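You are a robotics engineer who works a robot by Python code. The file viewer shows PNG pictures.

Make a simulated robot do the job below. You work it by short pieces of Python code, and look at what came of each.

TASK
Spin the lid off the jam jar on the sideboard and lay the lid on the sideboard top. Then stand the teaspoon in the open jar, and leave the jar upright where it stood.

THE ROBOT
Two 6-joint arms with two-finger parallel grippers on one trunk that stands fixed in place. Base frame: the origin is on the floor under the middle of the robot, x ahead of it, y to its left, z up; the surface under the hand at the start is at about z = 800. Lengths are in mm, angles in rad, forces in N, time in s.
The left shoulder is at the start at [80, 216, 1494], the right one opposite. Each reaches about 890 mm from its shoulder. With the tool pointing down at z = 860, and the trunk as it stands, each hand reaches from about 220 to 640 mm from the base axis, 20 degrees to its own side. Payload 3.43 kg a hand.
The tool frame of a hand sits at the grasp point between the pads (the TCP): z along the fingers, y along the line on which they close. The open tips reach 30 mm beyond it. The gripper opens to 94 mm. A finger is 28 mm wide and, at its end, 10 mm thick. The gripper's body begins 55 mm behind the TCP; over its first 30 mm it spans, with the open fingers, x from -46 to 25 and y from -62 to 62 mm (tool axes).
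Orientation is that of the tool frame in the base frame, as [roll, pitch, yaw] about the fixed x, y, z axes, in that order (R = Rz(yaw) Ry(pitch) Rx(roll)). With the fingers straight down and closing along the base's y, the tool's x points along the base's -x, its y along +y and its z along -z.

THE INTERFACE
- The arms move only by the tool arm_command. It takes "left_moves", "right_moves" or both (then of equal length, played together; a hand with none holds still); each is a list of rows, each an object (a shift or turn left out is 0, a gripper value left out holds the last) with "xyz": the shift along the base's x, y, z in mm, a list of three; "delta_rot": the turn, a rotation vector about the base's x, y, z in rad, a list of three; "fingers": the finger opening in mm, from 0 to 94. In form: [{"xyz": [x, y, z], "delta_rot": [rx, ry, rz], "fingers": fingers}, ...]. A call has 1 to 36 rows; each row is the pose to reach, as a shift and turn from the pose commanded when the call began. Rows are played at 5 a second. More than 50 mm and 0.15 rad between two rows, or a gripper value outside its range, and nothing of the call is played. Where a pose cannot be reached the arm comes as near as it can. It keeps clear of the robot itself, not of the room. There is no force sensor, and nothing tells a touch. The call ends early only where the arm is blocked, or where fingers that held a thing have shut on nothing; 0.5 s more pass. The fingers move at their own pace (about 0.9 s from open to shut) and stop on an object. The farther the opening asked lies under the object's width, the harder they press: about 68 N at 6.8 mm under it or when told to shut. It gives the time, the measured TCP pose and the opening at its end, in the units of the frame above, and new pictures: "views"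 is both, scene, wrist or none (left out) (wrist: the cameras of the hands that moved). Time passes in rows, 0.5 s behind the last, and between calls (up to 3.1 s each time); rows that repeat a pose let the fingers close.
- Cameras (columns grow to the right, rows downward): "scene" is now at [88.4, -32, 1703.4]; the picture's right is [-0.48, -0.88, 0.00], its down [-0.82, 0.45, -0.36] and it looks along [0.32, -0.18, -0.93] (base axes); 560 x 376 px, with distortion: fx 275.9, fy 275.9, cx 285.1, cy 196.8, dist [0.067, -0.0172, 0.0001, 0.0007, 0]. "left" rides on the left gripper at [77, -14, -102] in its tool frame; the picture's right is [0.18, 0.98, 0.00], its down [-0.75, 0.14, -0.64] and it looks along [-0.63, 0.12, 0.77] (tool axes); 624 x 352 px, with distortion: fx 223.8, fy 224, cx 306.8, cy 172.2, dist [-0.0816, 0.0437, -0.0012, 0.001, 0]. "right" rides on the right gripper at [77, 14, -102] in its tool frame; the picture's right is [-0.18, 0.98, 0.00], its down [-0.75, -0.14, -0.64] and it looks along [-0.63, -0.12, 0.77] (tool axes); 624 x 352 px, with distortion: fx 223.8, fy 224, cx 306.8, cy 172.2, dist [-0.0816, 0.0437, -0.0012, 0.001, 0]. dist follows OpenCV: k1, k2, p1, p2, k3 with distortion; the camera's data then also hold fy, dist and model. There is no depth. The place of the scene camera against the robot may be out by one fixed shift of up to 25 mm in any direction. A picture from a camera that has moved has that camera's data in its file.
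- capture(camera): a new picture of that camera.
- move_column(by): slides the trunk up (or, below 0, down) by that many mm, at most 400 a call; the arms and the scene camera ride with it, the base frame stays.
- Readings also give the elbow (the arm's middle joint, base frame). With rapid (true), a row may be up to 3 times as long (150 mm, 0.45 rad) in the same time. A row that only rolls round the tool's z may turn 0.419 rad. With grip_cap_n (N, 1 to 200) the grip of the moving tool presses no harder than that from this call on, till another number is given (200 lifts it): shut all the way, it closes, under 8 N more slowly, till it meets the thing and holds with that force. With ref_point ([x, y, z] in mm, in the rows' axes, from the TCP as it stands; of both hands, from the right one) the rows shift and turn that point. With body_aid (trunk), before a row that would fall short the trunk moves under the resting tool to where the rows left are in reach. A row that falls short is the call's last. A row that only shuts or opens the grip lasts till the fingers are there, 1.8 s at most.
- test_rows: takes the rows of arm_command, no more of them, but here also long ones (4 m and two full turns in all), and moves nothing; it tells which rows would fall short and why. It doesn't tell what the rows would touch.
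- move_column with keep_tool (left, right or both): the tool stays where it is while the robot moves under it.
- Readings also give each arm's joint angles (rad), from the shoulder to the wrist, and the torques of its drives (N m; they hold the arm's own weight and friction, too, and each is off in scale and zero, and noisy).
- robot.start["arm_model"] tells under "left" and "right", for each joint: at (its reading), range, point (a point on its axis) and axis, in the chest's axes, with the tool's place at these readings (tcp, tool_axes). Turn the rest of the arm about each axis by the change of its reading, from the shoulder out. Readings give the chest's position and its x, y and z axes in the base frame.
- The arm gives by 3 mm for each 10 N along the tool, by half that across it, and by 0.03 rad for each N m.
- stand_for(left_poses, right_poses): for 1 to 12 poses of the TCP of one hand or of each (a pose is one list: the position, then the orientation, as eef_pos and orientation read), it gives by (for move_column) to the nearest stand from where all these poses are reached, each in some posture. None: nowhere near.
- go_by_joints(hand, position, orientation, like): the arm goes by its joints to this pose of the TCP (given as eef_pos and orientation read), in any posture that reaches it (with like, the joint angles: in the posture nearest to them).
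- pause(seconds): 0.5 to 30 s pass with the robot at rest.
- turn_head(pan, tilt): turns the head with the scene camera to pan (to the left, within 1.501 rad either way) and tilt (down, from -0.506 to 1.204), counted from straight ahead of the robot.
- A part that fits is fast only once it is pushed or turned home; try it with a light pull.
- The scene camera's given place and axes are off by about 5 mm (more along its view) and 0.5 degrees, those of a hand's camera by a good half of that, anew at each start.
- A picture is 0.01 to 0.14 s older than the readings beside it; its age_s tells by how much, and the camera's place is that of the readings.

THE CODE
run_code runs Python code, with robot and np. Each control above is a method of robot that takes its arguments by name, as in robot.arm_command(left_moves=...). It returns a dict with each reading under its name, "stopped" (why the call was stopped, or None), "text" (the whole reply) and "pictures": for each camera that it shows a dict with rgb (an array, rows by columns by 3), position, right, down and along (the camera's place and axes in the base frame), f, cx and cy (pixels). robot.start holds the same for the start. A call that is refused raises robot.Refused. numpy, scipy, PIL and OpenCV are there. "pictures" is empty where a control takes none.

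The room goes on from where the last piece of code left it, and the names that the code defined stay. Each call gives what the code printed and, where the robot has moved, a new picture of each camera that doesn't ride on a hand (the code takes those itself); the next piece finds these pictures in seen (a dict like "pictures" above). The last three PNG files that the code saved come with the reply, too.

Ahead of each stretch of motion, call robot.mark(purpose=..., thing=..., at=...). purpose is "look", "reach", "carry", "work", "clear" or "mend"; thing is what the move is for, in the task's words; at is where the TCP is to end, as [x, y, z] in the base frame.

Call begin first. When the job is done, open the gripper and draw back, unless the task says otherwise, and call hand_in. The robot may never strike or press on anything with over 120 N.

Request:
begin()

```text
The code runs in /workdir/runs/start0.
t: 0.0
left_eef_pos: [562.7, 300.9, 1073.9]
left_orientation: [-3.141, 0.0, -3.142]
left_grip_width: 93.9
left_joint angles: [0.176, 0.433, 0.0, 1.567, 0.0, -2.0, -0.175]
left_joint torques: [0.53, 16.27, -1.18, 7.25, -0.32, 0.09, -0.33]
left_elbow: [262.6, 248.3, 1180.5]
right_eef_pos: [459.2, -190.0, 1013.5]
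right_orientation: [-3.141, -0.001, 3.142]
right_grip_width: 94.2
right_joint angles: [-0.066, 0.094, 0.0, 1.854, -0.002, -1.946, 0.065]
right_joint torques: [0.2, 10.48, -0.34, 7.27, -0.15, 0.0, 0.13]
right_elbow: [152.2, -213.8, 1136.9]
trunk travel left (down, up): [-825.0, 15.0]
chest position: [0.2, 0.4, 1494.2]
chest axes: [[1.0, 0.0004, -0.0002], [-0.0004, 1.0, 0.0], [0.0002, 0.0, 1.0]]
head pan, tilt: [-0.506, 1.201]
at 0 s; pictures: scene
```

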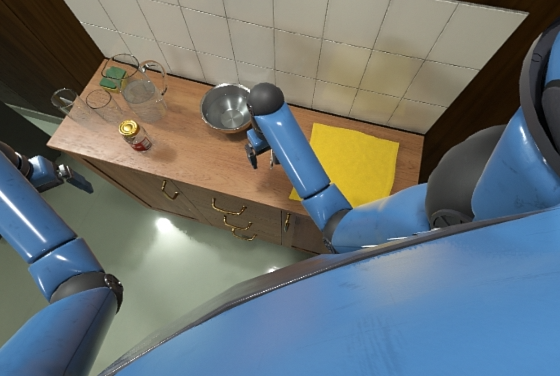

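```python
from PIL import Image
import cv2, json
print(robot.start.keys())
print(robot.start['arm_model'])
print(robot.start['text'])
def save(p,name,scale=2,crop=None):
    im=Image.fromarray(p['rgb'])
    if crop: im=im.crop(crop)
    im=im.resize((int(im.width*scale),int(im.height*scale)),Image.LANCZOS)
    im.save(name)
P={}
for c in ['scene','left','right']:
    r=robot.capture(camera=c)
    P[c]=r['pictures'][c]
    print({k:v for k,v in P[c].items() if k!='rgb'})
    save(P[c],c+'.png')
```

```text
dict_keys(['stopped', 'text', 't', 'left_eef_pos', 'left_orientation', 'left_grip_width', 'left_joint angles', 'left_joint torques', 'left_elbow', 'right_eef_pos', 'right_orientation', 'right_grip_width', 'right_joint angles', 'right_joint torques', 'right_elbow', 'trunk travel left (down, up)', 'chest position', 'chest axes', 'head pan, tilt', 'pictures', 'arm_model'])
{'left': {'at': [0.17558, 0.43319, 0.0, 1.56696, 0.0, -1.99997, -0.17506], 'range': [[-1.8675, 1.8675], [-1.15192, 2.16421], [0.0, 0.0], [0.03491, 2.56563], [-2.86234, 2.86234], [-2.00713, 2.00713], [-3.00197, 3.00197]], 'point': [[79.6, 215.6, 102.1], [79.6, 215.6, 0.2], [124.6, 223.6, -98.4], [262.6, 248.0, -313.2], [368.7, 266.9, -304.5], [562.0, 301.2, -214.6], [562.0, 301.2, -284.6]], 'axis': [[-0.0002, 0.0, 1.0], [0.1746, -0.9846, 0.0], [0.0, 0.0, 0.0], [0.1746, -0.9846, 0.0], [-0.8952, -0.1588, -0.4164], [0.1747, -0.9846, 0.0], [-0.0003, -0.0001, 1.0]], 'slides': [False, False, False, False, False, False, False], 'tcp': [562.1, 301.2, -419.6], 'tool_axes': [[-1.0, -0.0005, -0.0003], [-0.0005, 1.0, 0.0001], [0.0003, 0.0001, -1.0]]}, 'right': {'at': [-0.06597, 0.0946, 0.0, 1.85319, -0.00122, -1.94691, 0.0644], 'range': [[-1.8675, 1.8675], [-1.15192, 2.16421], [0.0, 0.0], [0.03491, 2.56563], [-2.86234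, 2.86234], [-2.00713, 2.00713], [-3.00197, 3.00197]], 'point': [[79.6, -215.7, 102.1], [79.6, -215.7, 0.2], [89.9, -215.0, -108.0], [150.6, -211.0, -357.1], [258.5, -203.8, -354.1], [458.8, -190.6, -274.5], [458.9, -190.7, -344.5]], 'axis': [[0.0002, 0.0, -1.0], [0.0659, -0.9978, 0.0], [0.0, 0.0, 0.0], [0.0659, -0.9978, 0.0], [0.9277, 0.0613, 0.3683], [0.0655, -0.9979, 0.0011], [0.0012, -0.001, -1.0]], 'slides': [False, False, False, False, False, False, False], 'tcp': [459.1, -190.8, -479.5], 'tool_axes': [[-1.0, -0.0011, -0.0012], [-0.0011, 1.0, -0.001], [0.0012, -0.001, -1.0]]}}
t: 0.0
left_eef_pos: [562.7, 300.9, 1073.9]
left_orientation: [-3.141, 0.0, -3.142]
left_grip_width: 93.9
left_joint angles: [0.176, 0.433, 0.0, 1.567, 0.0, -2.0, -0.175]
left_joint torques: [0.53, 16.27, -1.18, 7.25, -0.32, 0.09, -0.33]
left_elbow: [262.6, 248.3, 1180.5]
right_eef_pos: [459.2, -190.0, 1013.5]
right_orientation: [-3.141, -0.001, 3.142]
right_grip_width: 94.2
right_joint angles: [-0.066, 0.094, 0.0, 1.854, -0.002, -1.946, 0.065]
right_joint torques: [0.2, 10.48, -0.34, 7.27, -0.15, 0.0, 0.13]
right_elbow: [152.2, -213.8, 1136.9]
trunk travel left (down, up): [-825.0, 15.0]
chest position: [0.2, 0.4, 1494.2]
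chest axes: [[1.0, 0.0004, -0.0002], [-0.0004, 1.0, 0.0], [0.0002, 0.0, 1.0]]
head pan, tilt: [-0.506, 1.201]
{'position': array([  88.4,  -32. , 1703.4]), 'right': array([-4.837e-01, -8.752e-01,  1.000e-04]), 'down': array([-0.8158,  0.4509, -0.3622]), 'along': array([ 0.3169, -0.1753, -0.9321]), 'f': 275.9, 'cx': 285.1, 'cy': 196.8, 'fy': 275.9, 'dist': array([ 0.067 , -0.0172,  0.0001,  0.0007,  0.    ]), 'model': 'radial', 'age_s': 0.037}
{'position': array([ 485.1,  287.1, 1177.2]), 'right': array([-1.845e-01,  9.829e-01, -3.000e-04]), 'down': array([0.7537, 0.1418, 0.6418]), 'along': array([ 0.6307,  0.1183, -0.7669]), 'f': 223.8, 'cx': 306.8, 'cy': 172.2, 'fy': 224.0, 'dist': array([-0.0816,  0.0437, -0.0012,  0.001 ,  0.    ]), 'model': 'radial', 'age_s': 0.034}
{'position': array([ 381.8, -175.2, 1115.3]), 'right': array([ 0.1846,  0.9828, -0.0016]), 'down': array([ 0.7531, -0.1403,  0.6428]), 'along': array([ 0.6315, -0.1199, -0.766 ]), 'f': 223.8, 'cx': 306.8, 'cy': 172.2, 'fy': 224.0, 'dist': array([-0.0816,  0.0437, -0.0012,  0.001 ,  0.    ]), 'model': 'radial', 'age_s': 0.025}
at 0 s; pictures: scene.png, left.png, right.png
```

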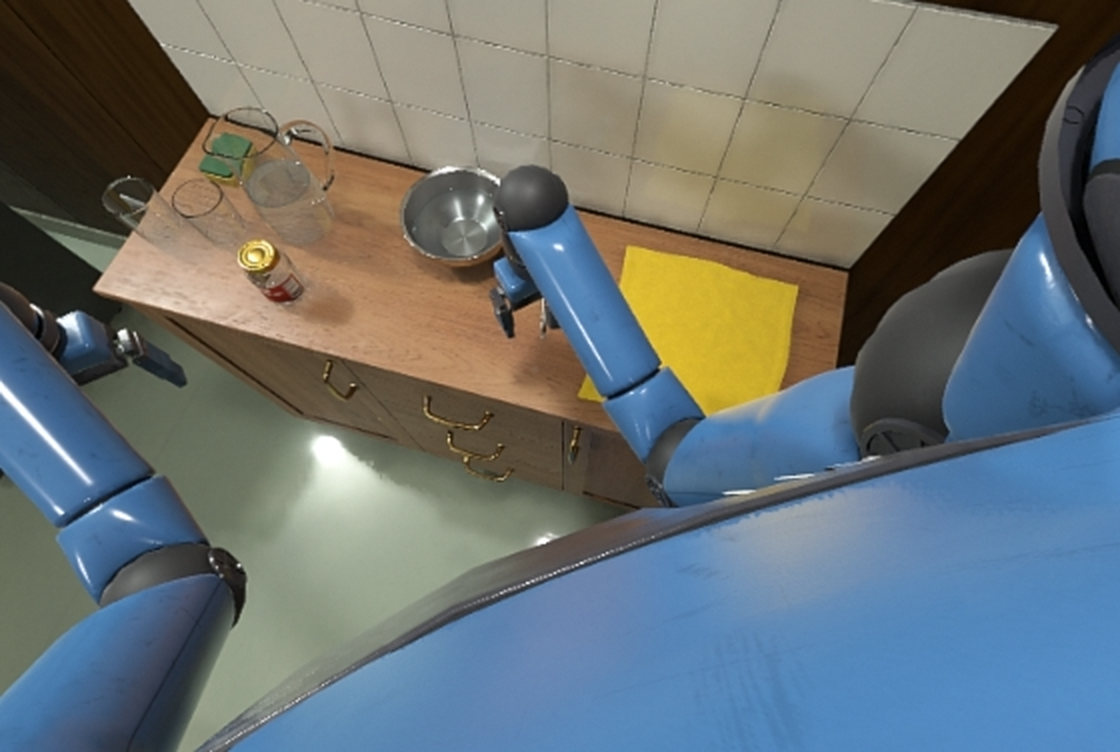

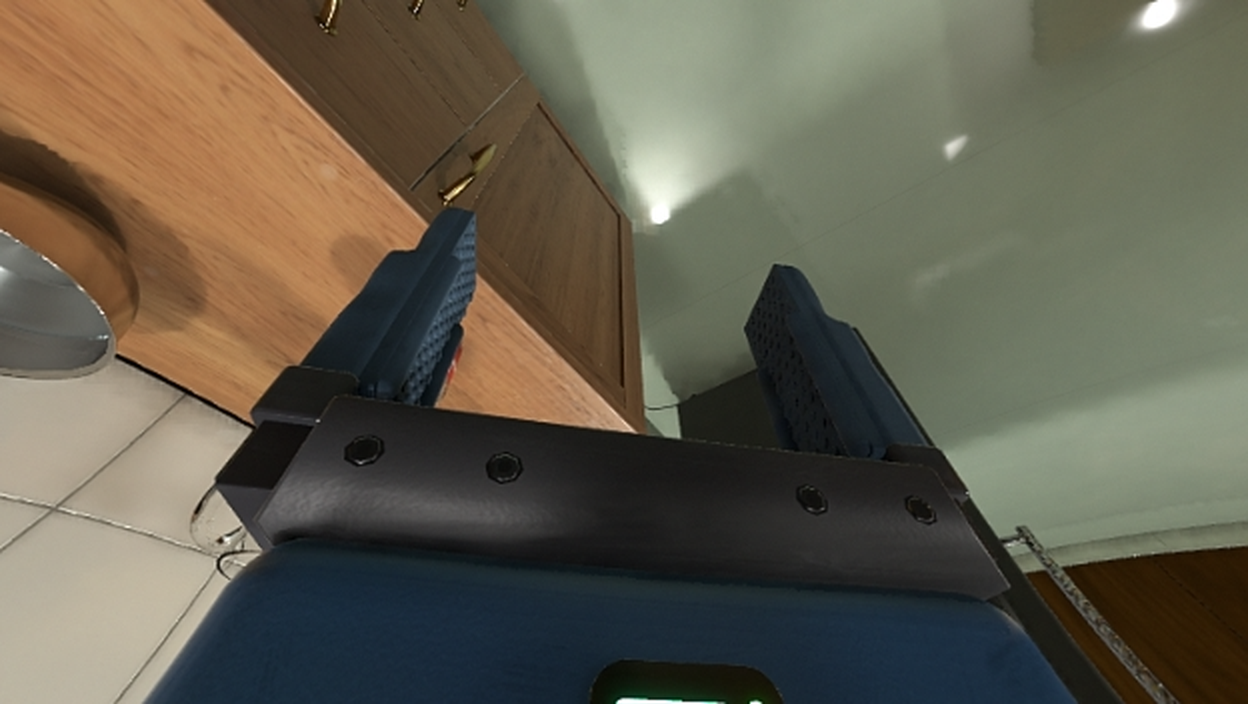

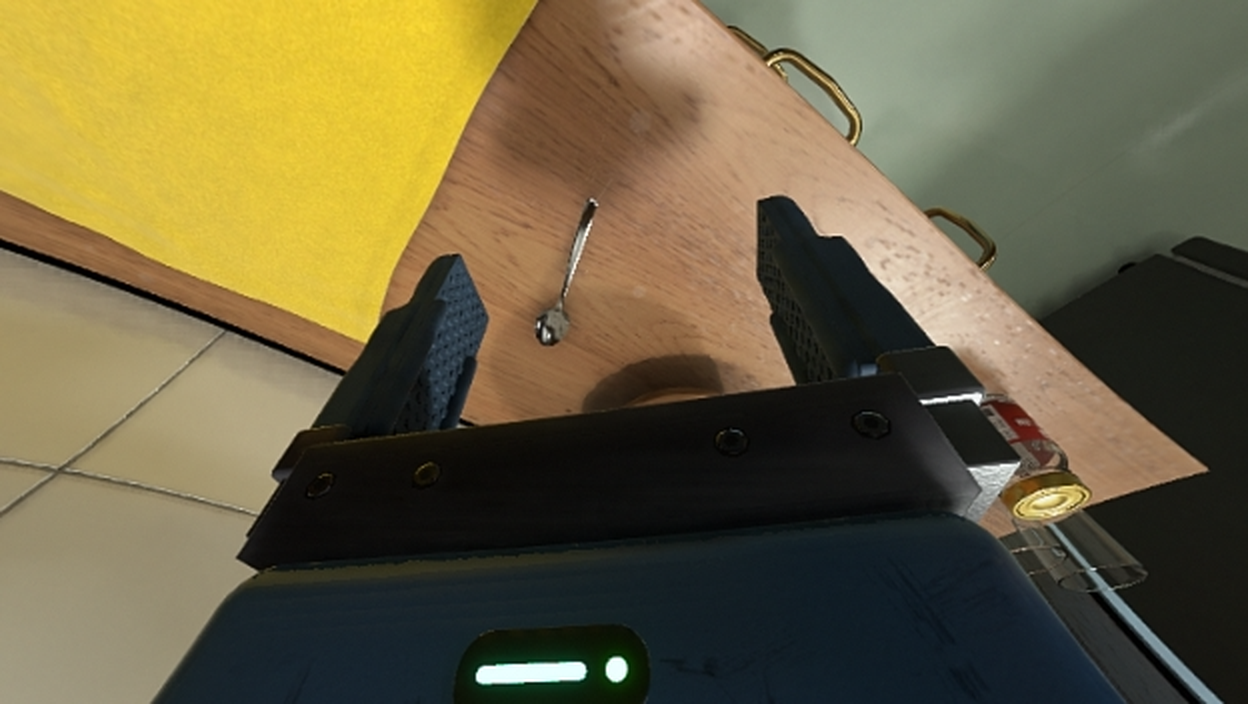

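```python
from scipy.spatial.transform import Rotation as Rot
np.set_printoptions(precision=3,suppress=True)
def ray(p,u,v):
    K=np.array([[p['f'],0,p['cx']],[0,p.get('fy',p['f']),p['cy']],[0,0,1.]])
    x,y=cv2.undistortPointsIter(np.array([[[u,v]]],float),K,np.array(p['dist'],float),None,None,(3,100,1e-9))[0,0]
    d=p['right']*x+p['down']*y+p['along']
    return np.array(p['position'],float),d/np.linalg.norm(d)
def onz(p,u,v,z):
    o,d=ray(p,u,v); return o+d*(z-o[2])/d[2]
def proj(p,X):
    X=np.atleast_2d(np.array(X,float))-p['position']
    c=np.stack([X@p['right'],X@p['down'],X@p['along']],1)
    K=np.array([[p['f'],0,p['cx']],[0,p.get('fy',p['f']),p['cy']],[0,0,1.]])
    return cv2.projectPoints(c,np.zeros(3),np.zeros(3),K,np.array(p['dist'],float))[0][:,0]
def tri(obs):
    A=np.zeros((3,3));b=np.zeros(3);rs=[]
    for p,u,v in obs:
        o,d=ray(p,u,v);M=np.eye(3)-np.outer(d,d);A+=M;b+=M@o;rs.append((o,M))
    X=np.linalg.solve(A,b)
    return X,[round(float(np.linalg.norm(M@(X-o))),1) for o,M in rs]
S=P['scene']
save(S,'a.png',7,(40,45,190,165))
save(P['right'],'b.png',7,(470,170,620,310))
save(S,'c.png',7,(200,75,340,210))
print(tri([(S,128.5,127.5),(P['right'],526,251.5)]))
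print('corner',tri([(S,47,145),(P['right'],604,234)]))
for n,(u,v) in dict(c1=(47,145),c2=(105,58),c3=(425,135),e=(300,214),jar=(143,144),bowl=(232,120),spoon=(271,168)).items(): print(n,onz(S,u,v,800))
for u,v in [(296,99.5),(275,173)]: print(onz(P['right'],u,v,800))
```

```text
(array([834.015, 160.821, 899.343]), [3.9, 3.9])
corner (array([998.4  , 467.568, 786.075]), [6.0, 6.0])
c1 [991.877 458.954 800.   ]
c2 [1306.051  156.782  800.   ]
c3 [ 359.341 -784.231  800.   ]
e [ 315.479 -216.     800.   ]
jar [836.376 159.472 800.   ]
bowl [ 777.782 -175.988  800.   ]
spoon [ 519.423 -211.433  800.   ]
[ 503.349 -214.588  800.   ]
[ 632.869 -282.719  800.   ]
at 0 s; pictures: a.png, b.png, c.png
```

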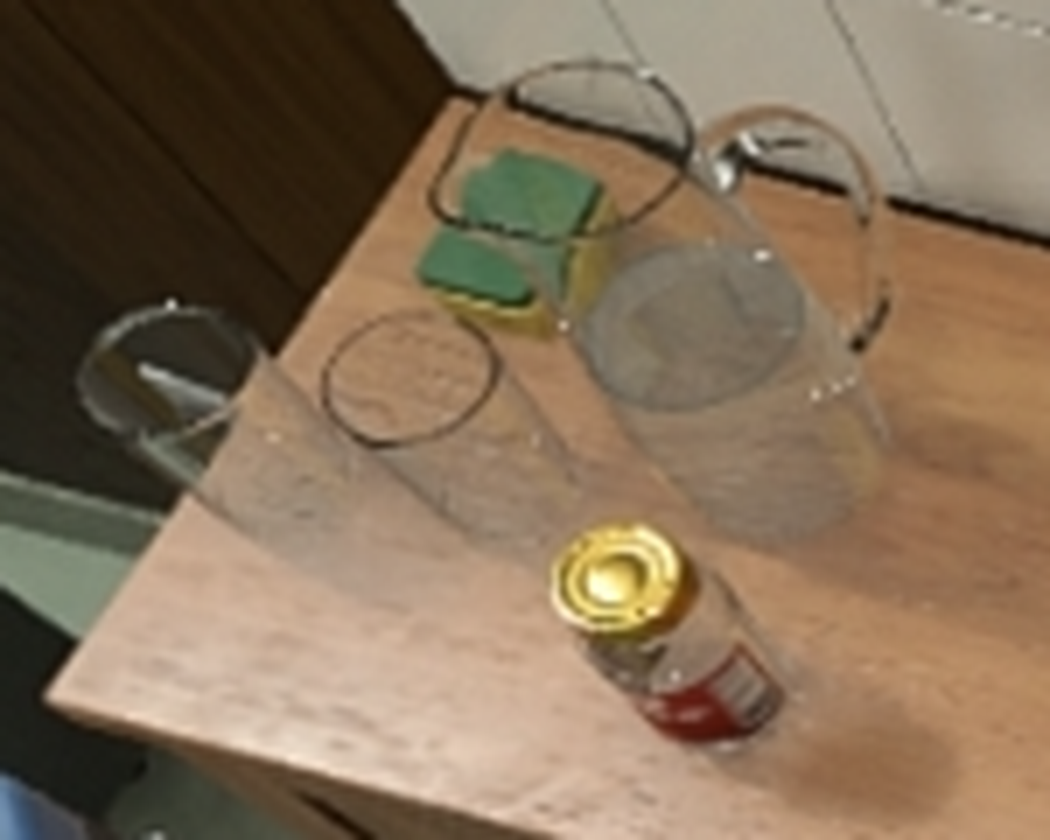

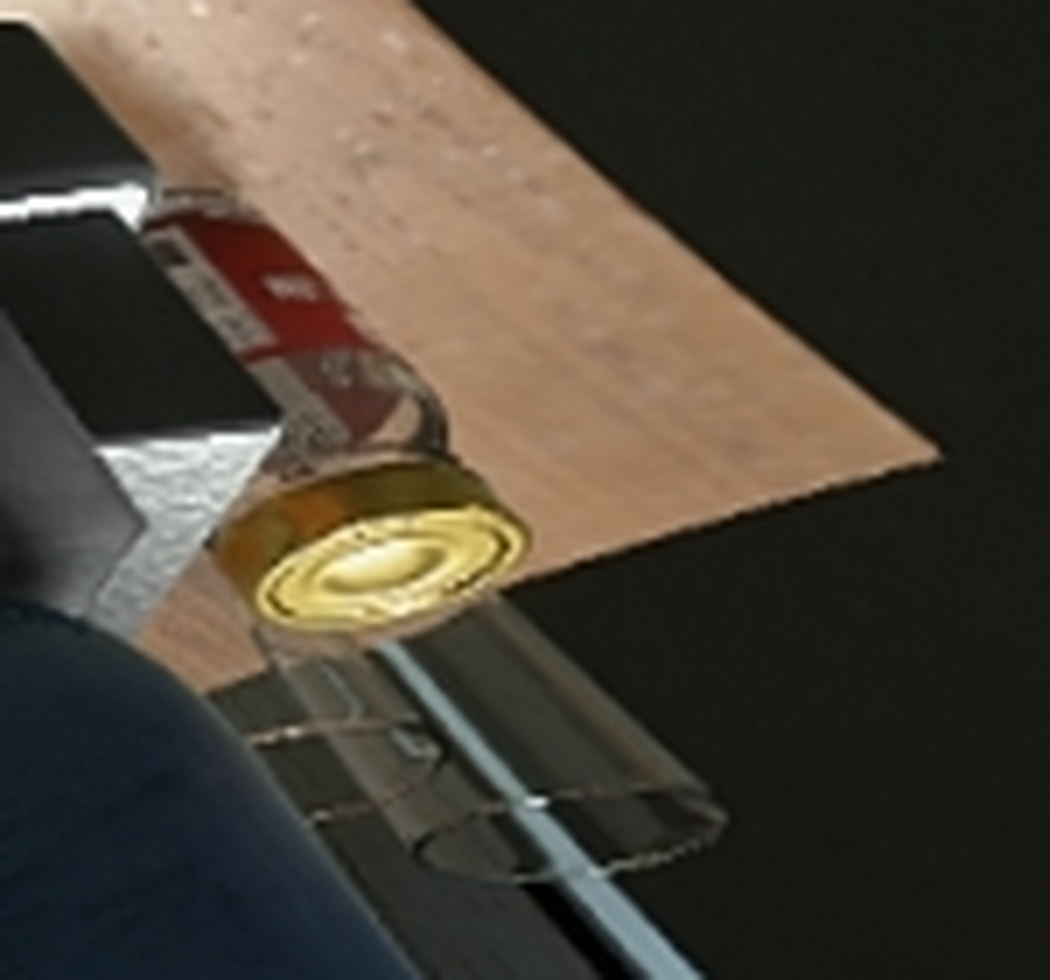

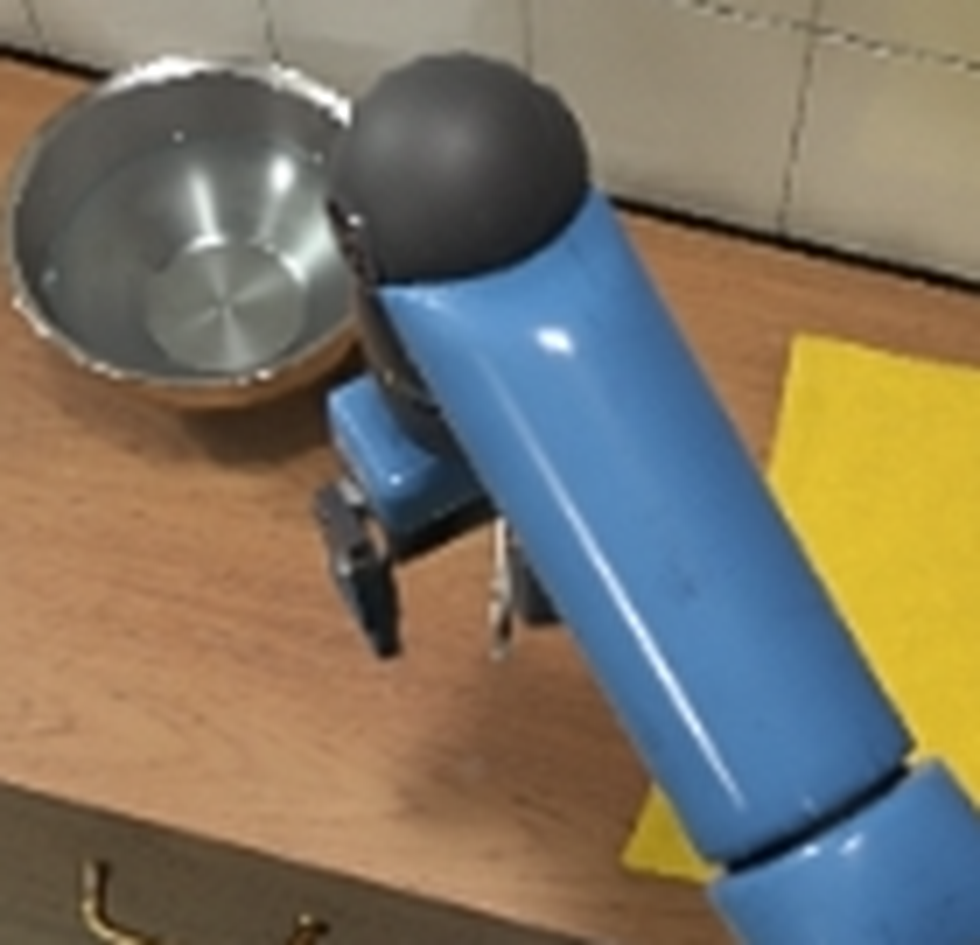

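```python
robot.mark(purpose='look',thing='jam jar',at=[563,301,1074])
r=robot.turn_head(pan=0.0,tilt=0.85)
print(r['text'])
S2=r['pictures']['scene']
print({k:v for k,v in S2.items() if k!='rgb'})
save(S2,'a.png',2.5)
AM=robot.start['arm_model']
def fk(h,q,cz,full=False):
    m=AM[h];R=np.eye(3);t=np.zeros(3);pts=[]
    for i in range(7):
        a=np.array(m['axis'][i],float);p=np.array(m['point'][i],float)
        pts.append(R@p+t+[0.2,0.4,cz])
        if i==2: continue
        Ri=Rot.from_rotvec(a/np.linalg.norm(a)*(q[i]-m['at'][i])).as_matrix()
        t=R@(p-Ri@p)+t;R=R@Ri
    T=R@np.array(m['tcp'])+t+[0.2,0.4,cz];RR=R@np.array(m['tool_axes']).T
    return (T,RR,pts) if full else (T,RR)
from scipy.optimize import least_squares
IDX=[0,1,3,4,5,6]
def ik(h,p,R,cz,q0):
    rg=np.array(AM[h]['range'])[IDX]
    def f(x):
        q=np.zeros(7);q[IDX]=x;T,RR=fk(h,q,cz)
        return np.r_[T-p,200*Rot.from_matrix(RR@R.T).as_rotvec()]
    x0=np.clip(np.array(q0,float)[IDX],rg[:,0]+1e-4,rg[:,1]-1e-4)
    s=least_squares(f,x0,bounds=(rg[:,0],rg[:,1]),max_nfev=60)
    q=np.zeros(7);q[IDX]=s.x
    return q,round(float(np.linalg.norm(s.fun)),1)
def Rside(yaw,dip,up=True):
    yaw=np.radians(yaw);dip=np.radians(dip)
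    z=np.array([np.cos(yaw)*np.cos(dip),np.sin(yaw)*np.cos(dip),-np.sin(dip)])
    x=np.array([np.cos(yaw)*np.sin(dip),np.sin(yaw)*np.sin(dip),np.cos(dip)])*(1 if up else -1)
    return np.stack([x,np.cross(z,x),z],1)
def Rdown(yaw): return Rot.from_euler('z',yaw,degrees=True).as_matrix()@np.diag([-1.,1,-1])
for cz in [1260,1230,1200,1170]:
  for yaw in [-15,-30,-45]:
    print(cz,yaw,ik('left',np.array([834,160,850]),Rside(yaw,8),cz,[0,0.8,0,0.6,1,0.8,2]),ik('left',np.array([834,160,850]),Rside(yaw,8),cz,[0,0.8,0,0.6,-1,0.8,-2]))
  for z in [920,980]: print('  R',z,ik('right',np.array([690,-10,z]),Rdown(0),cz,robot.start['right_joint angles']))
```

```text
t: 1.3
left_eef_pos: [563.0, 301.0, 1073.4]
left_orientation: [-3.141, 0.0, -3.14]
left_grip_width: 93.9
left_joint angles: [0.176, 0.433, 0.0, 1.566, 0.0, -1.998, -0.175]
left_joint torques: [0.91, 16.64, -0.83, 7.14, -0.28, 0.06, -0.29]
left_elbow: [260.4, 247.4, 1178.5]
right_eef_pos: [459.4, -190.1, 1013.2]
right_orientation: [-3.141, -0.001, 3.142]
right_grip_width: 94.2
right_joint angles: [-0.066, 0.094, 0.0, 1.852, -0.002, -1.946, 0.065]
right_joint torques: [0.29, 10.93, -0.26, 7.11, -0.15, 0.02, 0.11]
right_elbow: [152.2, -213.8, 1136.9]
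trunk travel left (down, up): [-825.0, 15.0]
chest position: [0.3, 0.5, 1494.2]
chest axes: [[1.0, 0.0, -0.0003], [0.0, 1.0, 0.0], [0.0003, 0.0, 1.0]]
head pan, tilt: [-0.002, 0.85]
{'position': array([ 127.5,   -0.1, 1732.2]), 'right': array([-0.001, -1.   ,  0.   ]), 'down': array([-0.752,  0.001, -0.659]), 'along': array([ 0.659, -0.001, -0.752]), 'f': 275.9, 'cx': 285.1, 'cy': 196.8, 'fy': 275.9, 'dist': array([ 0.067, -0.017,  0.   ,  0.001,  0.   ]), 'model': 'radial', 'age_s': 0.016}
1260 -15 (array([-0.006,  0.726,  0.   ,  0.523,  2.169, -0.308,  0.914]), 0.0) (array([-0.006,  0.726,  0.   ,  0.523, -0.974,  0.307, -2.227]), 0.0)
1260 -30 (array([ 0.073,  0.89 ,  0.   ,  0.218,  1.974, -0.628,  0.982]), 8.7) (array([ 0.073,  0.89 ,  0.   ,  0.218, -1.168,  0.628, -2.159]), 8.7)
1260 -45 (array([ 0.123,  0.919,  0.   ,  0.218,  1.717, -0.816,  1.141]), 32.3) (array([ 0.122,  0.919,  0.   ,  0.218, -1.425,  0.816, -2.001]), 32.3)
  R 920 (array([-0.325,  1.002,  0.   ,  0.775, -0.   , -1.777,  0.324]), 0.0)
  R 980 (array([-0.325,  1.048,  0.   ,  0.87 , -0.   , -1.919,  0.324]), 0.0)
1230 -15 (array([-0.006,  0.656,  0.   ,  0.755,  1.632, -0.254,  1.472]), 0.0) (array([-0.006,  0.656,  0.   ,  0.755, -1.511,  0.253, -1.669]), 0.0)
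1230 -30 (array([ 0.079,  0.804,  0.   ,  0.475,  1.75 , -0.607,  1.258]), 0.0) (array([ 0.078,  0.804,  0.   ,  0.475, -1.392,  0.606, -1.883]), 0.0)
1230 -45 (array([ 0.13 ,  0.953,  0.   ,  0.218,  1.694, -0.853,  1.18 ]), 20.3) (array([ 0.13 ,  0.953,  0.   ,  0.218, -1.447,  0.853, -1.962]), 20.2)
  R 920 (array([-0.325,  1.021,  0.   ,  0.831, -0.   , -1.852,  0.324]), 0.0)
  R 980 (array([-0.325,  1.083,  0.   ,  0.895, -0.   , -1.978,  0.324]), 0.0)
1200 -15 (array([-0.006,  0.625,  0.   ,  0.906,  1.187, -0.273,  1.932]), 0.0) (array([-0.006,  0.625,  0.   ,  0.906, -1.955,  0.273, -1.209]), 0.0)
1200 -30 (array([ 0.079,  0.732,  0.   ,  0.712,  1.509, -0.597,  1.55 ]), 0.0) (array([ 0.078,  0.732,  0.   ,  0.712, -1.633,  0.597, -1.591]), 0.0)
1200 -45 (array([ 0.137,  0.989,  0.   ,  0.218,  1.67 , -0.888,  1.222]), 9.0) (array([ 0.137,  0.989,  0.   ,  0.218, -1.471,  0.888, -1.92 ]), 9.0)
  R 920 (array([-0.325,  1.048,  0.   ,  0.87 , -0.   , -1.919,  0.324]), 0.0)
  R 980 (array([-0.325,  1.141,  0.   ,  0.866, -0.   , -2.007,  0.324]), 4.8)
1170 -15 (array([-0.006,  0.613,  0.   ,  1.022,  0.896, -0.327,  2.236]), 0.0) (array([-0.006,  0.613,  0.   ,  1.022, -2.246,  0.326, -0.905]), 0.0)
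1170 -30 (array([ 0.079,  0.704,  0.   ,  0.859,  1.338, -0.614,  1.758]), 0.0) (array([ 0.078,  0.704,  0.   ,  0.859, -1.804,  0.614, -1.384]), 0.0)
1170 -45 (array([ 0.142,  0.962,  0.   ,  0.358,  1.587, -0.915,  1.361]), 0.0) (array([ 0.142,  0.961,  0.   ,  0.359, -1.555,  0.915, -1.78 ]), 0.0)
  R 920 (array([-0.325,  1.083,  0.   ,  0.895, -0.   , -1.978,  0.324]), 0.0)
  R 980 (array([-0.325,  1.232,  0.   ,  0.764, -0.   , -2.007,  0.324]), 13.2)
at 1 s; pictures: scene, a.png
```

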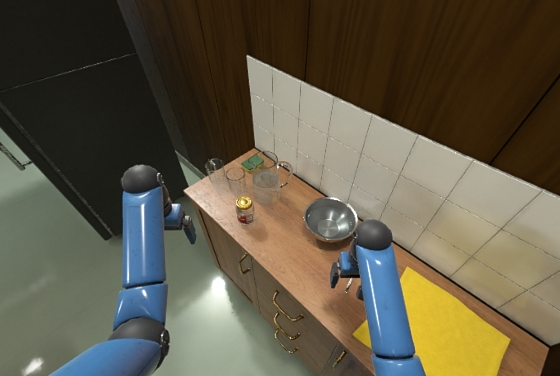

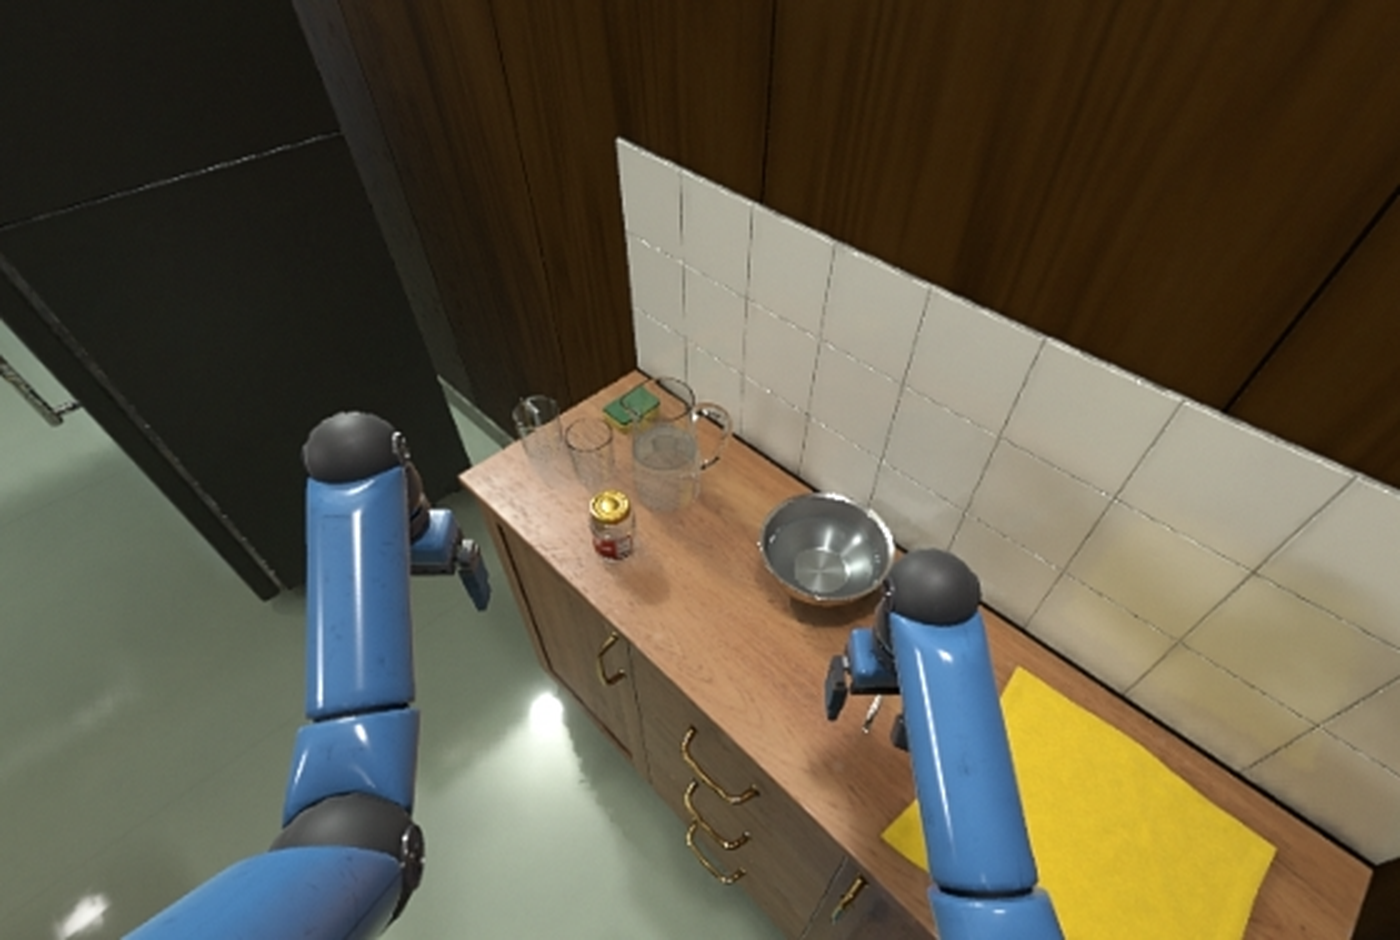

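```python
def cap(c,n=6):
    ps=[robot.capture(camera=c)['pictures'][c] for i in range(n)]
    p=dict(ps[-1]);p['rgb']=np.mean([q['rgb'] for q in ps],0).round().astype(np.uint8);return p
S2=cap('scene');L0=cap('left');R0=cap('right')
save(S2,'a.png',8,(175,140,305,240))
save(S2,'b.png',8,(290,185,410,305))
save(R0,'c.png',10,(245,90,325,185))
# front edge from each camera as plane intersections
def edge(p,pts,z): return [onz(p,u,v,z)[:2] for u,v in pts]
for z in (790,800,810):
    for n,p,pts in [('L',L0,[(103,0),(214,110),(318,215)]),('R',R0,[(349,0),(470,113),(604,234)]),('S',S2,[(184,191),(372,365)])]:
        print(z,n,[(e.round(0),round(e[0]-e[1])) for e in edge(p,pts,z)])
```

```text
790 L [(array([550.,  10.]), 540), (array([688., 150.]), 538), (array([945., 404.]), 541)]
790 R [(array([ 399., -129.]), 528), (array([577.,  52.]), 525), (array([980., 456.]), 525)]
790 S [(array([990., 463.]), 527), (array([ 303., -253.]), 556)]
800 L [(array([548.,  17.]), 531), (array([682., 153.]), 529), (array([934., 401.]), 532)]
800 R [(array([ 399., -130.]), 529), (array([571.,  45.]), 526), (array([962., 436.]), 526)]
800 S [(array([981., 458.]), 523), (array([ 301., -250.]), 551)]
810 L [(array([546.,  24.]), 522), (array([677., 157.]), 520), (array([922., 398.]), 524)]
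810 R [(array([ 398., -132.]), 530), (array([565.,  38.]), 527), (array([943., 417.]), 527)]
810 S [(array([972., 453.]), 518), (array([ 299., -247.]), 547)]
at 1 s; pictures: a.png, b.png, c.png
```

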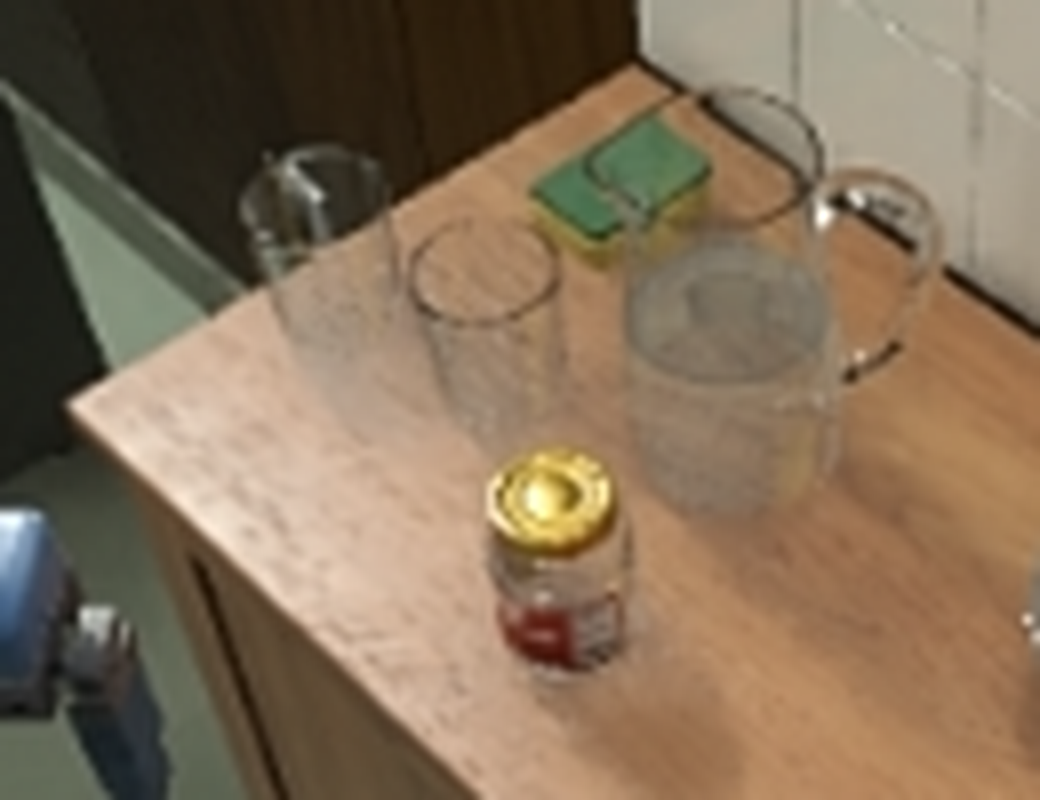

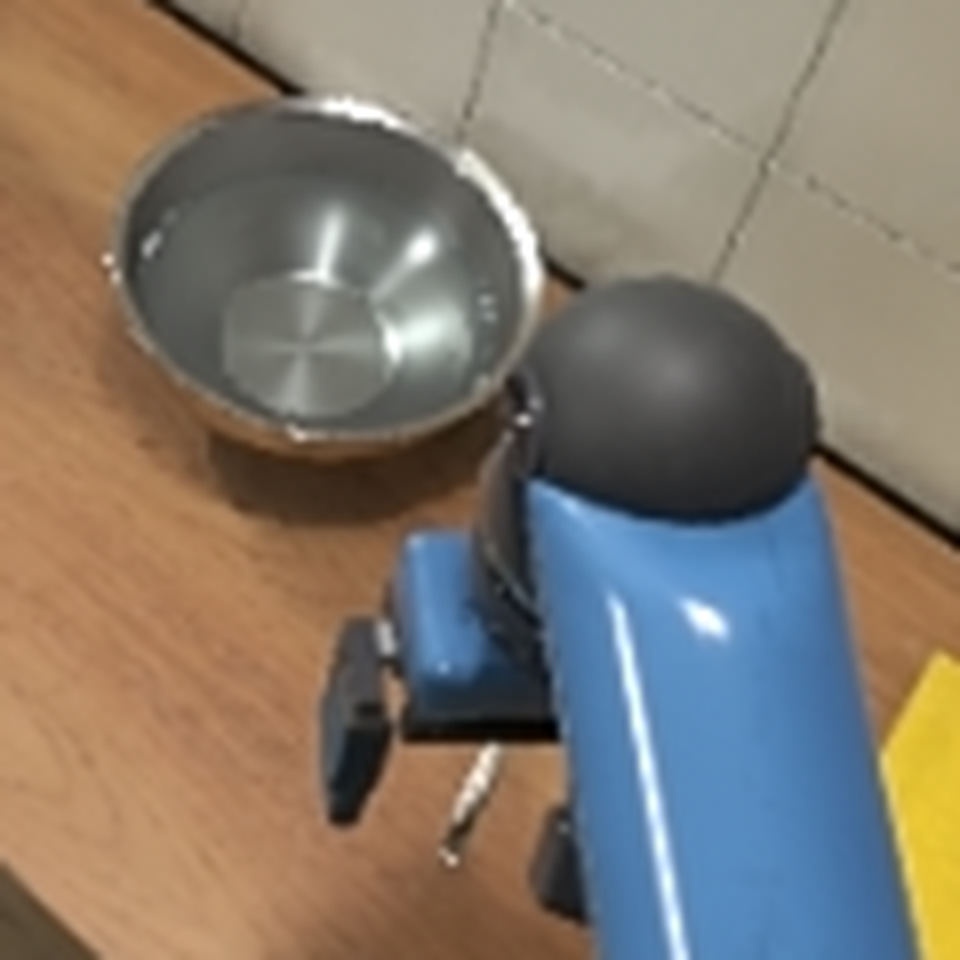

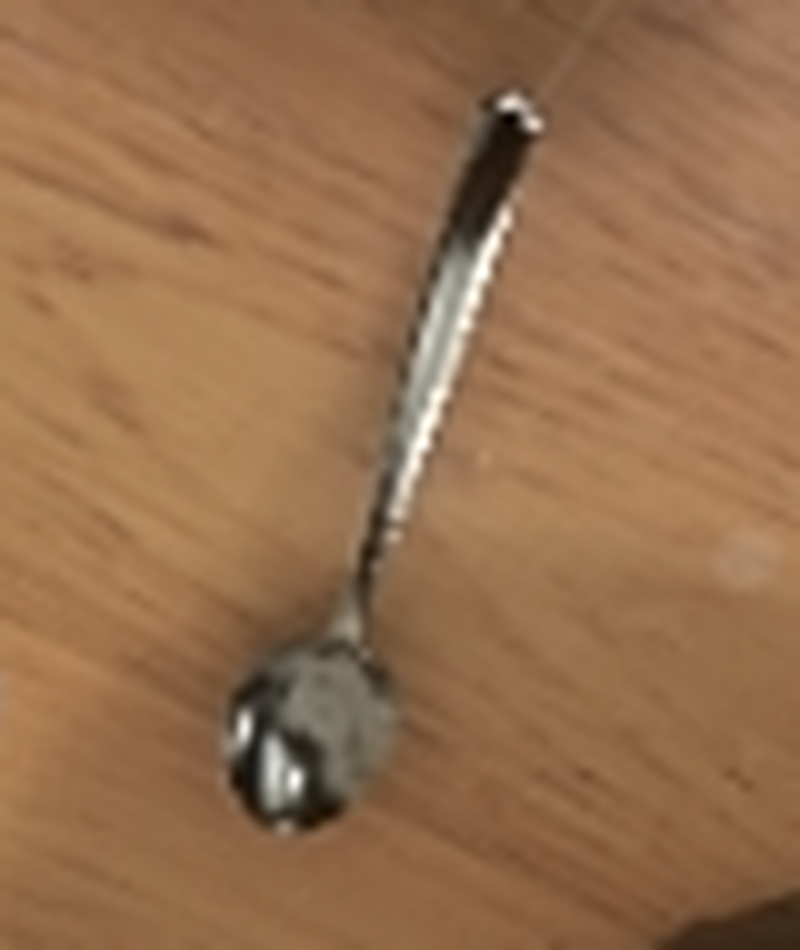

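```python
def uv(crop,s,x,y): return (crop[0]+x/s-0.5,crop[1]+y/s-0.5)
ca=(175,140);cb=(290,185);cc=(245,90)
print('spoon end',tri([(S2,*uv(cb,8,448,862)),(R0,*uv(cc,10,515,95))]))
print('lid',tri([(S2,*uv(ca,8,551,495)),(S,*uv((40,45),7,618,577)),(R0,*uv((470,170),7,390,567))]))
print('corner',tri([(S2,*uv(ca,8,68,405)),(S,*uv((40,45),7,45,697)),(R0,*uv((470,170),7,943,457))]))
for z in (900,910):
  print(z,[onz(S2,*uv(ca,8,*q),z) for q in [(488,500),(614,490)]],[onz(R0,*uv((470,170),7,*q),z) for q in [(253,603),(528,533),(390,567)]])
print('jar body',[onz(S2,*uv(ca,8,*q),860) for q in [(488,570),(635,555)]], onz(S2,*uv(ca,8,575,685),801))
print('bowl bottom',onz(S2,*uv(cb,8,305,345),805))
for z in (880,900): print('bowl rim',[onz(S2,*uv(cb,8,*q),z) for q in [(110,262),(543,272),(320,442),(330,97)]])
print('jug',onz(S2,*uv(ca,8,740,520),801),onz(S2,*uv(ca,8,735,450),801),'glass',onz(S2,*uv(ca,8,510,410),801),onz(S2,*uv(ca,8,350,350),801))
print('cam px',proj(S2,R0['position']),proj(S,R0['position']),proj(S2,L0['position']),proj(S,L0['position']))
print('spoon',onz(R0,*uv(cc,10,515,95),805),onz(R0,*uv(cc,10,288,833),810),onz(R0,*uv(cc,10,222,740),808),onz(R0,*uv(cc,10,400,725),808))
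print(robot.stand_for(left_poses=[[834,160,850]+list(Rot.from_matrix(Rside(-25,8)).as_euler('xyz'))],right_poses=[[690,-10,920,np.pi,0,np.pi],[690,-10,980,np.pi,0,np.pi]])['text'])
save(S,'a.png',7,(0,125,120,215))
```

```text
spoon end (array([ 528.997, -220.434,  743.602]), [4.8, 4.8])
lid (array([839.273, 164.139, 894.899]), [1.3, 5.9, 4.6])
corner (array([1002.458,  470.683,  785.253]), [2.3, 8.0, 5.7])
900 [array([830.409, 194.469, 900.   ]), array([836.78 , 133.065, 900.   ])] [array([835.491, 128.009, 900.   ]), array([807.985, 180.381, 900.   ]), array([821.178, 155.35 , 900.   ])]
910 [array([821.963, 192.131, 910.   ]), array([828.257, 131.465, 910.   ])] [array([814.394, 113.902, 910.   ]), array([788.167, 163.838, 910.   ]), array([800.746, 139.971, 910.   ])]
jar body [array([818.181, 198.404, 860.   ]), array([827.666, 125.407, 860.   ])] [789.533 158.344 801.   ]
bowl bottom [ 774.012 -173.571  805.   ]
bowl rim [array([770.016, -70.841, 880.   ]), array([ 764.243, -277.247,  880.   ]), array([ 668.894, -160.73 ,  880.   ]), array([ 875.695, -188.263,  880.   ])]
bowl rim [array([754.937, -69.181, 900.   ]), array([ 749.299, -270.742,  900.   ]), array([ 656.188, -156.96 ,  900.   ]), array([ 858.136, -183.847,  900.   ])]
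jug [899.475  78.265 801.   ] [950.643  83.233 801.   ] glass [981.286 212.973 801.   ] [1028.873  311.297  801.   ]
cam px [[362.473 292.125]] [[278.221 159.117]] [[162.098 238.449]] [[ 44.572 202.263]]
spoon [ 500.585 -213.864  805.   ] [ 623.619 -282.153  810.   ] [ 602.691 -288.294  808.   ] [ 605.231 -256.962  808.   ]
by: None
at 1 s; pictures: scene, a.png
```

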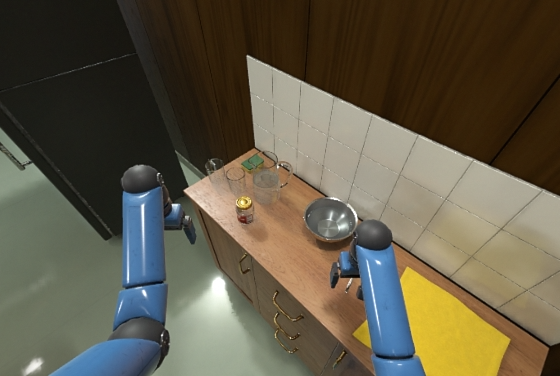

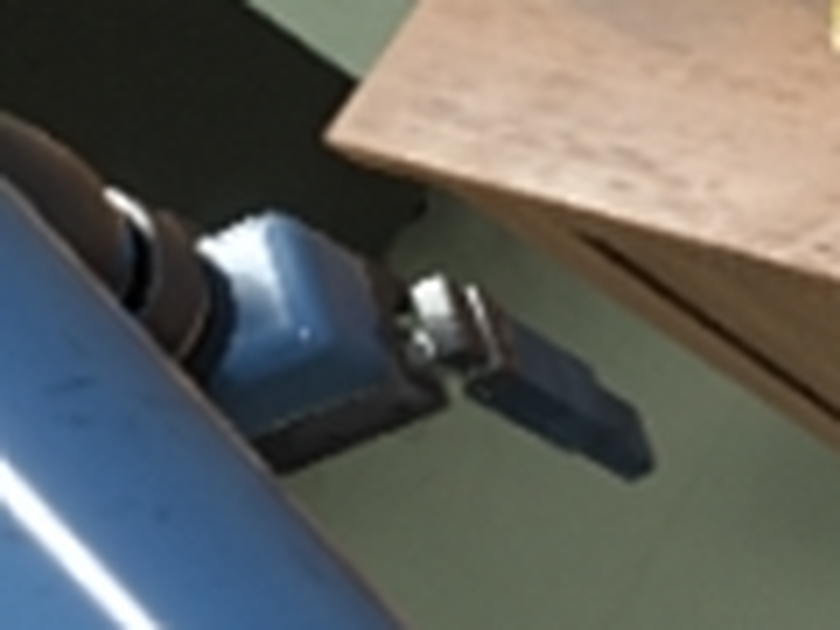

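```python
def pose(p,R): return [float(x) for x in p]+[float(x) for x in Rot.from_matrix(R).as_euler('xyz')]
for yaw in (-5,-15,-25,-35):
  for dip in (3,8,15):
    print('L',yaw,dip,robot.stand_for(left_poses=[pose([830,160,850],Rside(yaw,dip))])['text'])
for xy in [(690,-10),(660,-20),(640,-20),(620,-30),(600,-50),(560,-70)]:
  print(xy,[robot.stand_for(right_poses=[pose([*xy,z],Rdown(0))])['text'] for z in (915,975)],[robot.stand_for(left_poses=[pose([*xy,850],Rside(y,8))])['text'] for y in (-25,-45,-60)],
    robot.stand_for(left_poses=[pose([830,160,850],Rside(-20,8))],right_poses=[pose([*xy,z],Rdown(0)) for z in (915,960)])['text'])
```

```text
L -5 3 by: -300.0
L -5 8 by: -300.0
L -5 15 by: None
L -15 3 by: -600.0
L -15 8 by: -600.0
L -15 15 by: -600.0
L -25 3 by: -600.0
L -25 8 by: -600.0
L -25 15 by: -600.0
L -35 3 by: -600.0
L -35 8 by: -600.0
L -35 15 by: -600.0
(690, -10) ['by: -300.0', 'by: None'] ['by: -300.0', 'by: -400.0', 'by: -500.0'] by: -300.0
(660, -20) ['by: -200.0', 'by: -200.0'] ['by: -300.0', 'by: -300.0', 'by: -400.0'] by: None
(640, -20) ['by: -200.0', 'by: -100.0'] ['by: -300.0', 'by: -300.0', 'by: -400.0'] by: None
(620, -30) ['by: -200.0', 'by: -100.0'] ['by: -200.0', 'by: -300.0', 'by: -300.0'] by: None
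(600, -50) ['by: -200.0', 'by: -100.0'] ['by: -300.0', 'by: -300.0', 'by: -300.0'] by: None
(560, -70) ['by: -100.0', 'by: -100.0'] ['by: -200.0', 'by: -300.0', 'by: -300.0'] by: None
at 1 s; pictures: scene
```

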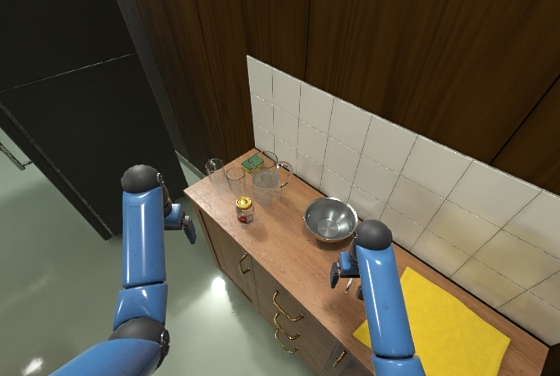

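```python
CZ=1244.2
W=np.array([665.,5.]);J=np.array([828.,160.])
YL=-22;DIP=10
RL=Rside(YL,DIP);dL=np.array([np.cos(np.radians(YL)),np.sin(np.radians(YL))])
ql=[0,0.8,0,0.6,1.5,-0.5,1.5];qr=[-0.3,1,0,0.8,0,-1.9,0.3]
print('pre',ik('left',np.r_[J-125*dL,880],RL,CZ,ql))
print('grasp',ik('left',np.r_[J-10*dL,849],RL,CZ,ql))
print('W',ik('left',np.r_[W-10*np.array([.707,-.707]),849],Rside(-45,DIP),CZ,ql))
for z in (915,965,985): print('R',z,ik('right',np.r_[W,z],Rdown(0),CZ,qr))
for z in (833,900,950): print('lid',z,ik('right',np.array([580,-105,z]),Rdown(0),CZ,qr))
for t in (0,8,12,16):
  for z in (830,880): print('spoon',t,z,ik('right',np.array([518,-224,z]),Rside(-29,90-t,up=False),CZ,qr))
print('ins',ik('right',np.r_[W-[15,20],935],Rside(55,15,up=False),CZ,[0,0.5,0,1.5,1.2,-0.9,-1.5]))
print('ins hi',ik('right',np.r_[W-[15,20],1045],Rside(55,15,up=False),CZ,[0,0.5,0,1.5,1.2,-0.9,-1.5]))
```

```text
pre (array([ 0.148,  0.265,  0.   ,  1.458,  1.03 , -0.622,  2.105]), 0.0)
grasp (array([ 0.042,  0.638,  0.   ,  0.761,  1.527, -0.42 ,  1.54 ]), 0.0)
W (array([-0.14 ,  0.235,  0.   ,  1.402,  1.208, -0.687,  1.898]), 0.0)
R 915 (array([-0.36 ,  0.926,  0.   ,  0.961, -0.   , -1.888,  0.36 ]), 0.0)
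R 965 (array([-0.36 ,  0.976,  0.   ,  1.022,  0.   , -1.998,  0.36 ]), 0.0)
R 985 (array([-0.36 ,  1.013,  0.   ,  1.001, -0.   , -2.007,  0.36 ]), 7.0)
lid 833 (array([-0.217,  0.501,  0.   ,  1.483, -0.   , -1.984,  0.217]), 0.0)
lid 900 (array([-0.217,  0.517,  0.   ,  1.613, -0.   , -2.007,  0.217]), 33.5)
lid 950 (array([-0.217,  0.532,  0.   ,  1.705, -0.   , -2.007,  0.217]), 60.3)
spoon 0 830 (array([ 0.02 ,  0.27 ,  0.   ,  1.802, -0.   , -2.007,  0.486]), 16.5)
spoon 0 880 (array([ 0.02 ,  0.264,  0.   ,  1.923, -0.   , -2.007,  0.486]), 44.3)
spoon 8 830 (array([-0.012,  0.239,  0.   ,  1.872, -0.076, -1.989,  0.483]), 0.0)
spoon 8 880 (array([-0.013,  0.246,  0.   ,  1.983, -0.083, -2.007,  0.473]), 23.9)
spoon 12 830 (array([-0.03 ,  0.206,  0.   ,  1.911, -0.114, -1.934,  0.486]), 0.0)
spoon 12 880 (array([-0.031,  0.238,  0.   ,  2.008, -0.123, -2.007,  0.469]), 13.6)
spoon 16 830 (array([-0.048,  0.172,  0.   ,  1.945, -0.153, -1.874,  0.491]), 0.0)
spoon 16 880 (array([-0.048,  0.232,  0.   ,  2.032, -0.162, -2.007,  0.466]), 3.1)
ins (array([-0.083,  0.316,  0.   ,  1.613,  1.017, -1.061, -0.97 ]), 0.0)
ins hi (array([-0.083,  0.433,  0.   ,  1.804,  0.903, -1.239, -0.694]), 0.0)
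at 1 s; pictures: none, as the robot has not moved
```

```python
from scipy.spatial.transform import Slerp
DROP=235;CZ=1494.2-DROP
W=np.array([678.,10.])
st=robot.start
CMD={h:[np.array(st[h+'_eef_pos'],float),Rot.from_euler('xyz',st[h+'_orientation']).as_matrix()] for h in('left','right')}
LAST=robot.capture(camera='scene')
def meas(h,r=None):
    r=r or LAST
    return np.array(r[h+'_eef_pos'],float),Rot.from_euler('xyz',r[h+'_orientation']).as_matrix()
def torows(h,path):
    p0,R0_=CMD[h];rows=[]
    for p,R,f in path:
        d={'xyz':[float(x) for x in p-p0],'delta_rot':[float(x) for x in Rot.from_matrix(R@R0_.T).as_rotvec()]}
        if f is not None:d['fingers']=float(f)
        rows.append(d)
    return rows
def steps(h,path):
    ps=[CMD[h]]+[x[:2] for x in path]
    return max(np.linalg.norm(a[0]-b[0]) for a,b in zip(ps,ps[1:])),max(Rot.from_matrix(a[1]@b[1].T).magnitude() for a,b in zip(ps,ps[1:]))
def ease(n,k=2):
    v=np.ones(n)
    for i in range(min(k,n//2)): v[i]=v[-1-i]=(i+1)/(k+1)
    return np.cumsum(v)/v.sum()
def line(a,b,n,f=None,k=2):
    sl=Slerp([0,1],Rot.from_matrix([a[1],b[1]]))
    return [(a[0]+(b[0]-a[0])*s,sl(min(s,1)).as_matrix(),f) for s in ease(n,k)]
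def jpath(h,qa,qb,n,cz,f=None):
    qa=np.array(qa,float);return [(*fk(h,qa+(qb-qa)*s,cz),f) for s in ease(n)]
def show(h,path,cz,q,ev=1):
    for i,(p,R,f) in enumerate(path):
        q,e=ik(h,p,R,cz,q)
        if i%ev==0 or i==len(path)-1 or e>0.5: print(i,p.round(0),R[:,2].round(2),q[IDX].round(2),e)
    return q
def args(left=None,right=None):
    kw={}
    n=max(len(left or []),len(right or []))
    for h,pth in(('left',left),('right',right)):
        if pth: kw[h+'_moves']=torows(h,pth+[pth[-1]]*(n-len(pth)))
    return kw
def play(left=None,right=None,**kw):
    global LAST
    r=robot.arm_command(**args(left,right),**kw);LAST=r
    for h,pth in(('left',left),('right',right)):
        if pth:
            CMD[h]=[pth[-1][0].copy(),pth[-1][1].copy()]
    print('t',r['t'],'stopped',r['stopped'],'chest',r.get('chest position'))
    if r['stopped']: print(r['text'])
    for h in('left','right'):
        p,R=meas(h);print(h,p,'err',p-CMD[h][0],Rot.from_matrix(R@CMD[h][1].T).as_rotvec(),'grip',r[h+'_grip_width'],'q',r[h+'_joint angles'],'tq',r[h+'_joint torques'])
    return r
print(LAST.keys())
qL,e=ik('left',np.r_[J-125*dL,880],RL,CZ,ql);print(qL,e)
qR,e=ik('right',np.r_[W,975],Rdown(0),CZ,qr);qR[6]=2.85;print(qR,e)
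pl=jpath('left',st['left_joint angles'],qL,28,1494.2)
pr=jpath('right',st['right_joint angles'],qR,28,1494.2,80)
print(steps('left',pl),steps('right',pr))
for a,b in list(zip(pl,pr))[::3]:print(a[0].round(),b[0].round())
print(robot.test_rows(**args(pl,pr))['text'])
```

```text
dict_keys(['stopped', 'text', 'taken', 'pictures'])
[ 0.148  0.264  0.     1.412  1.089 -0.599  2.034] 0.0
[-0.36   1.024  0.     0.906 -0.    -1.931  2.85 ] 0.0
(np.float64(12.166122468853455), 0.13369960658668475) (np.float64(14.717947472701974), 0.09577414109602196)
[ 565.  299. 1073.] [ 463. -189. 1016.]
[ 589.  280. 1063.] [ 496. -174. 1024.]
[ 613.  256. 1057.] [ 531. -155. 1037.]
[ 635.  233. 1057.] [ 563. -134. 1054.]
[ 655.  213. 1063.] [ 592. -111. 1074.]
[ 672.  198. 1073.] [ 618.  -86. 1098.]
[ 687.  190. 1086.] [ 640.  -61. 1125.]
[ 699.  190. 1099.] [ 658.  -34. 1155.]
[ 708.  197. 1110.] [ 671.   -8. 1187.]
[ 712.  207. 1115.] [ 678.   10. 1210.]
every row is in reach
at 1 s; pictures: scene
```

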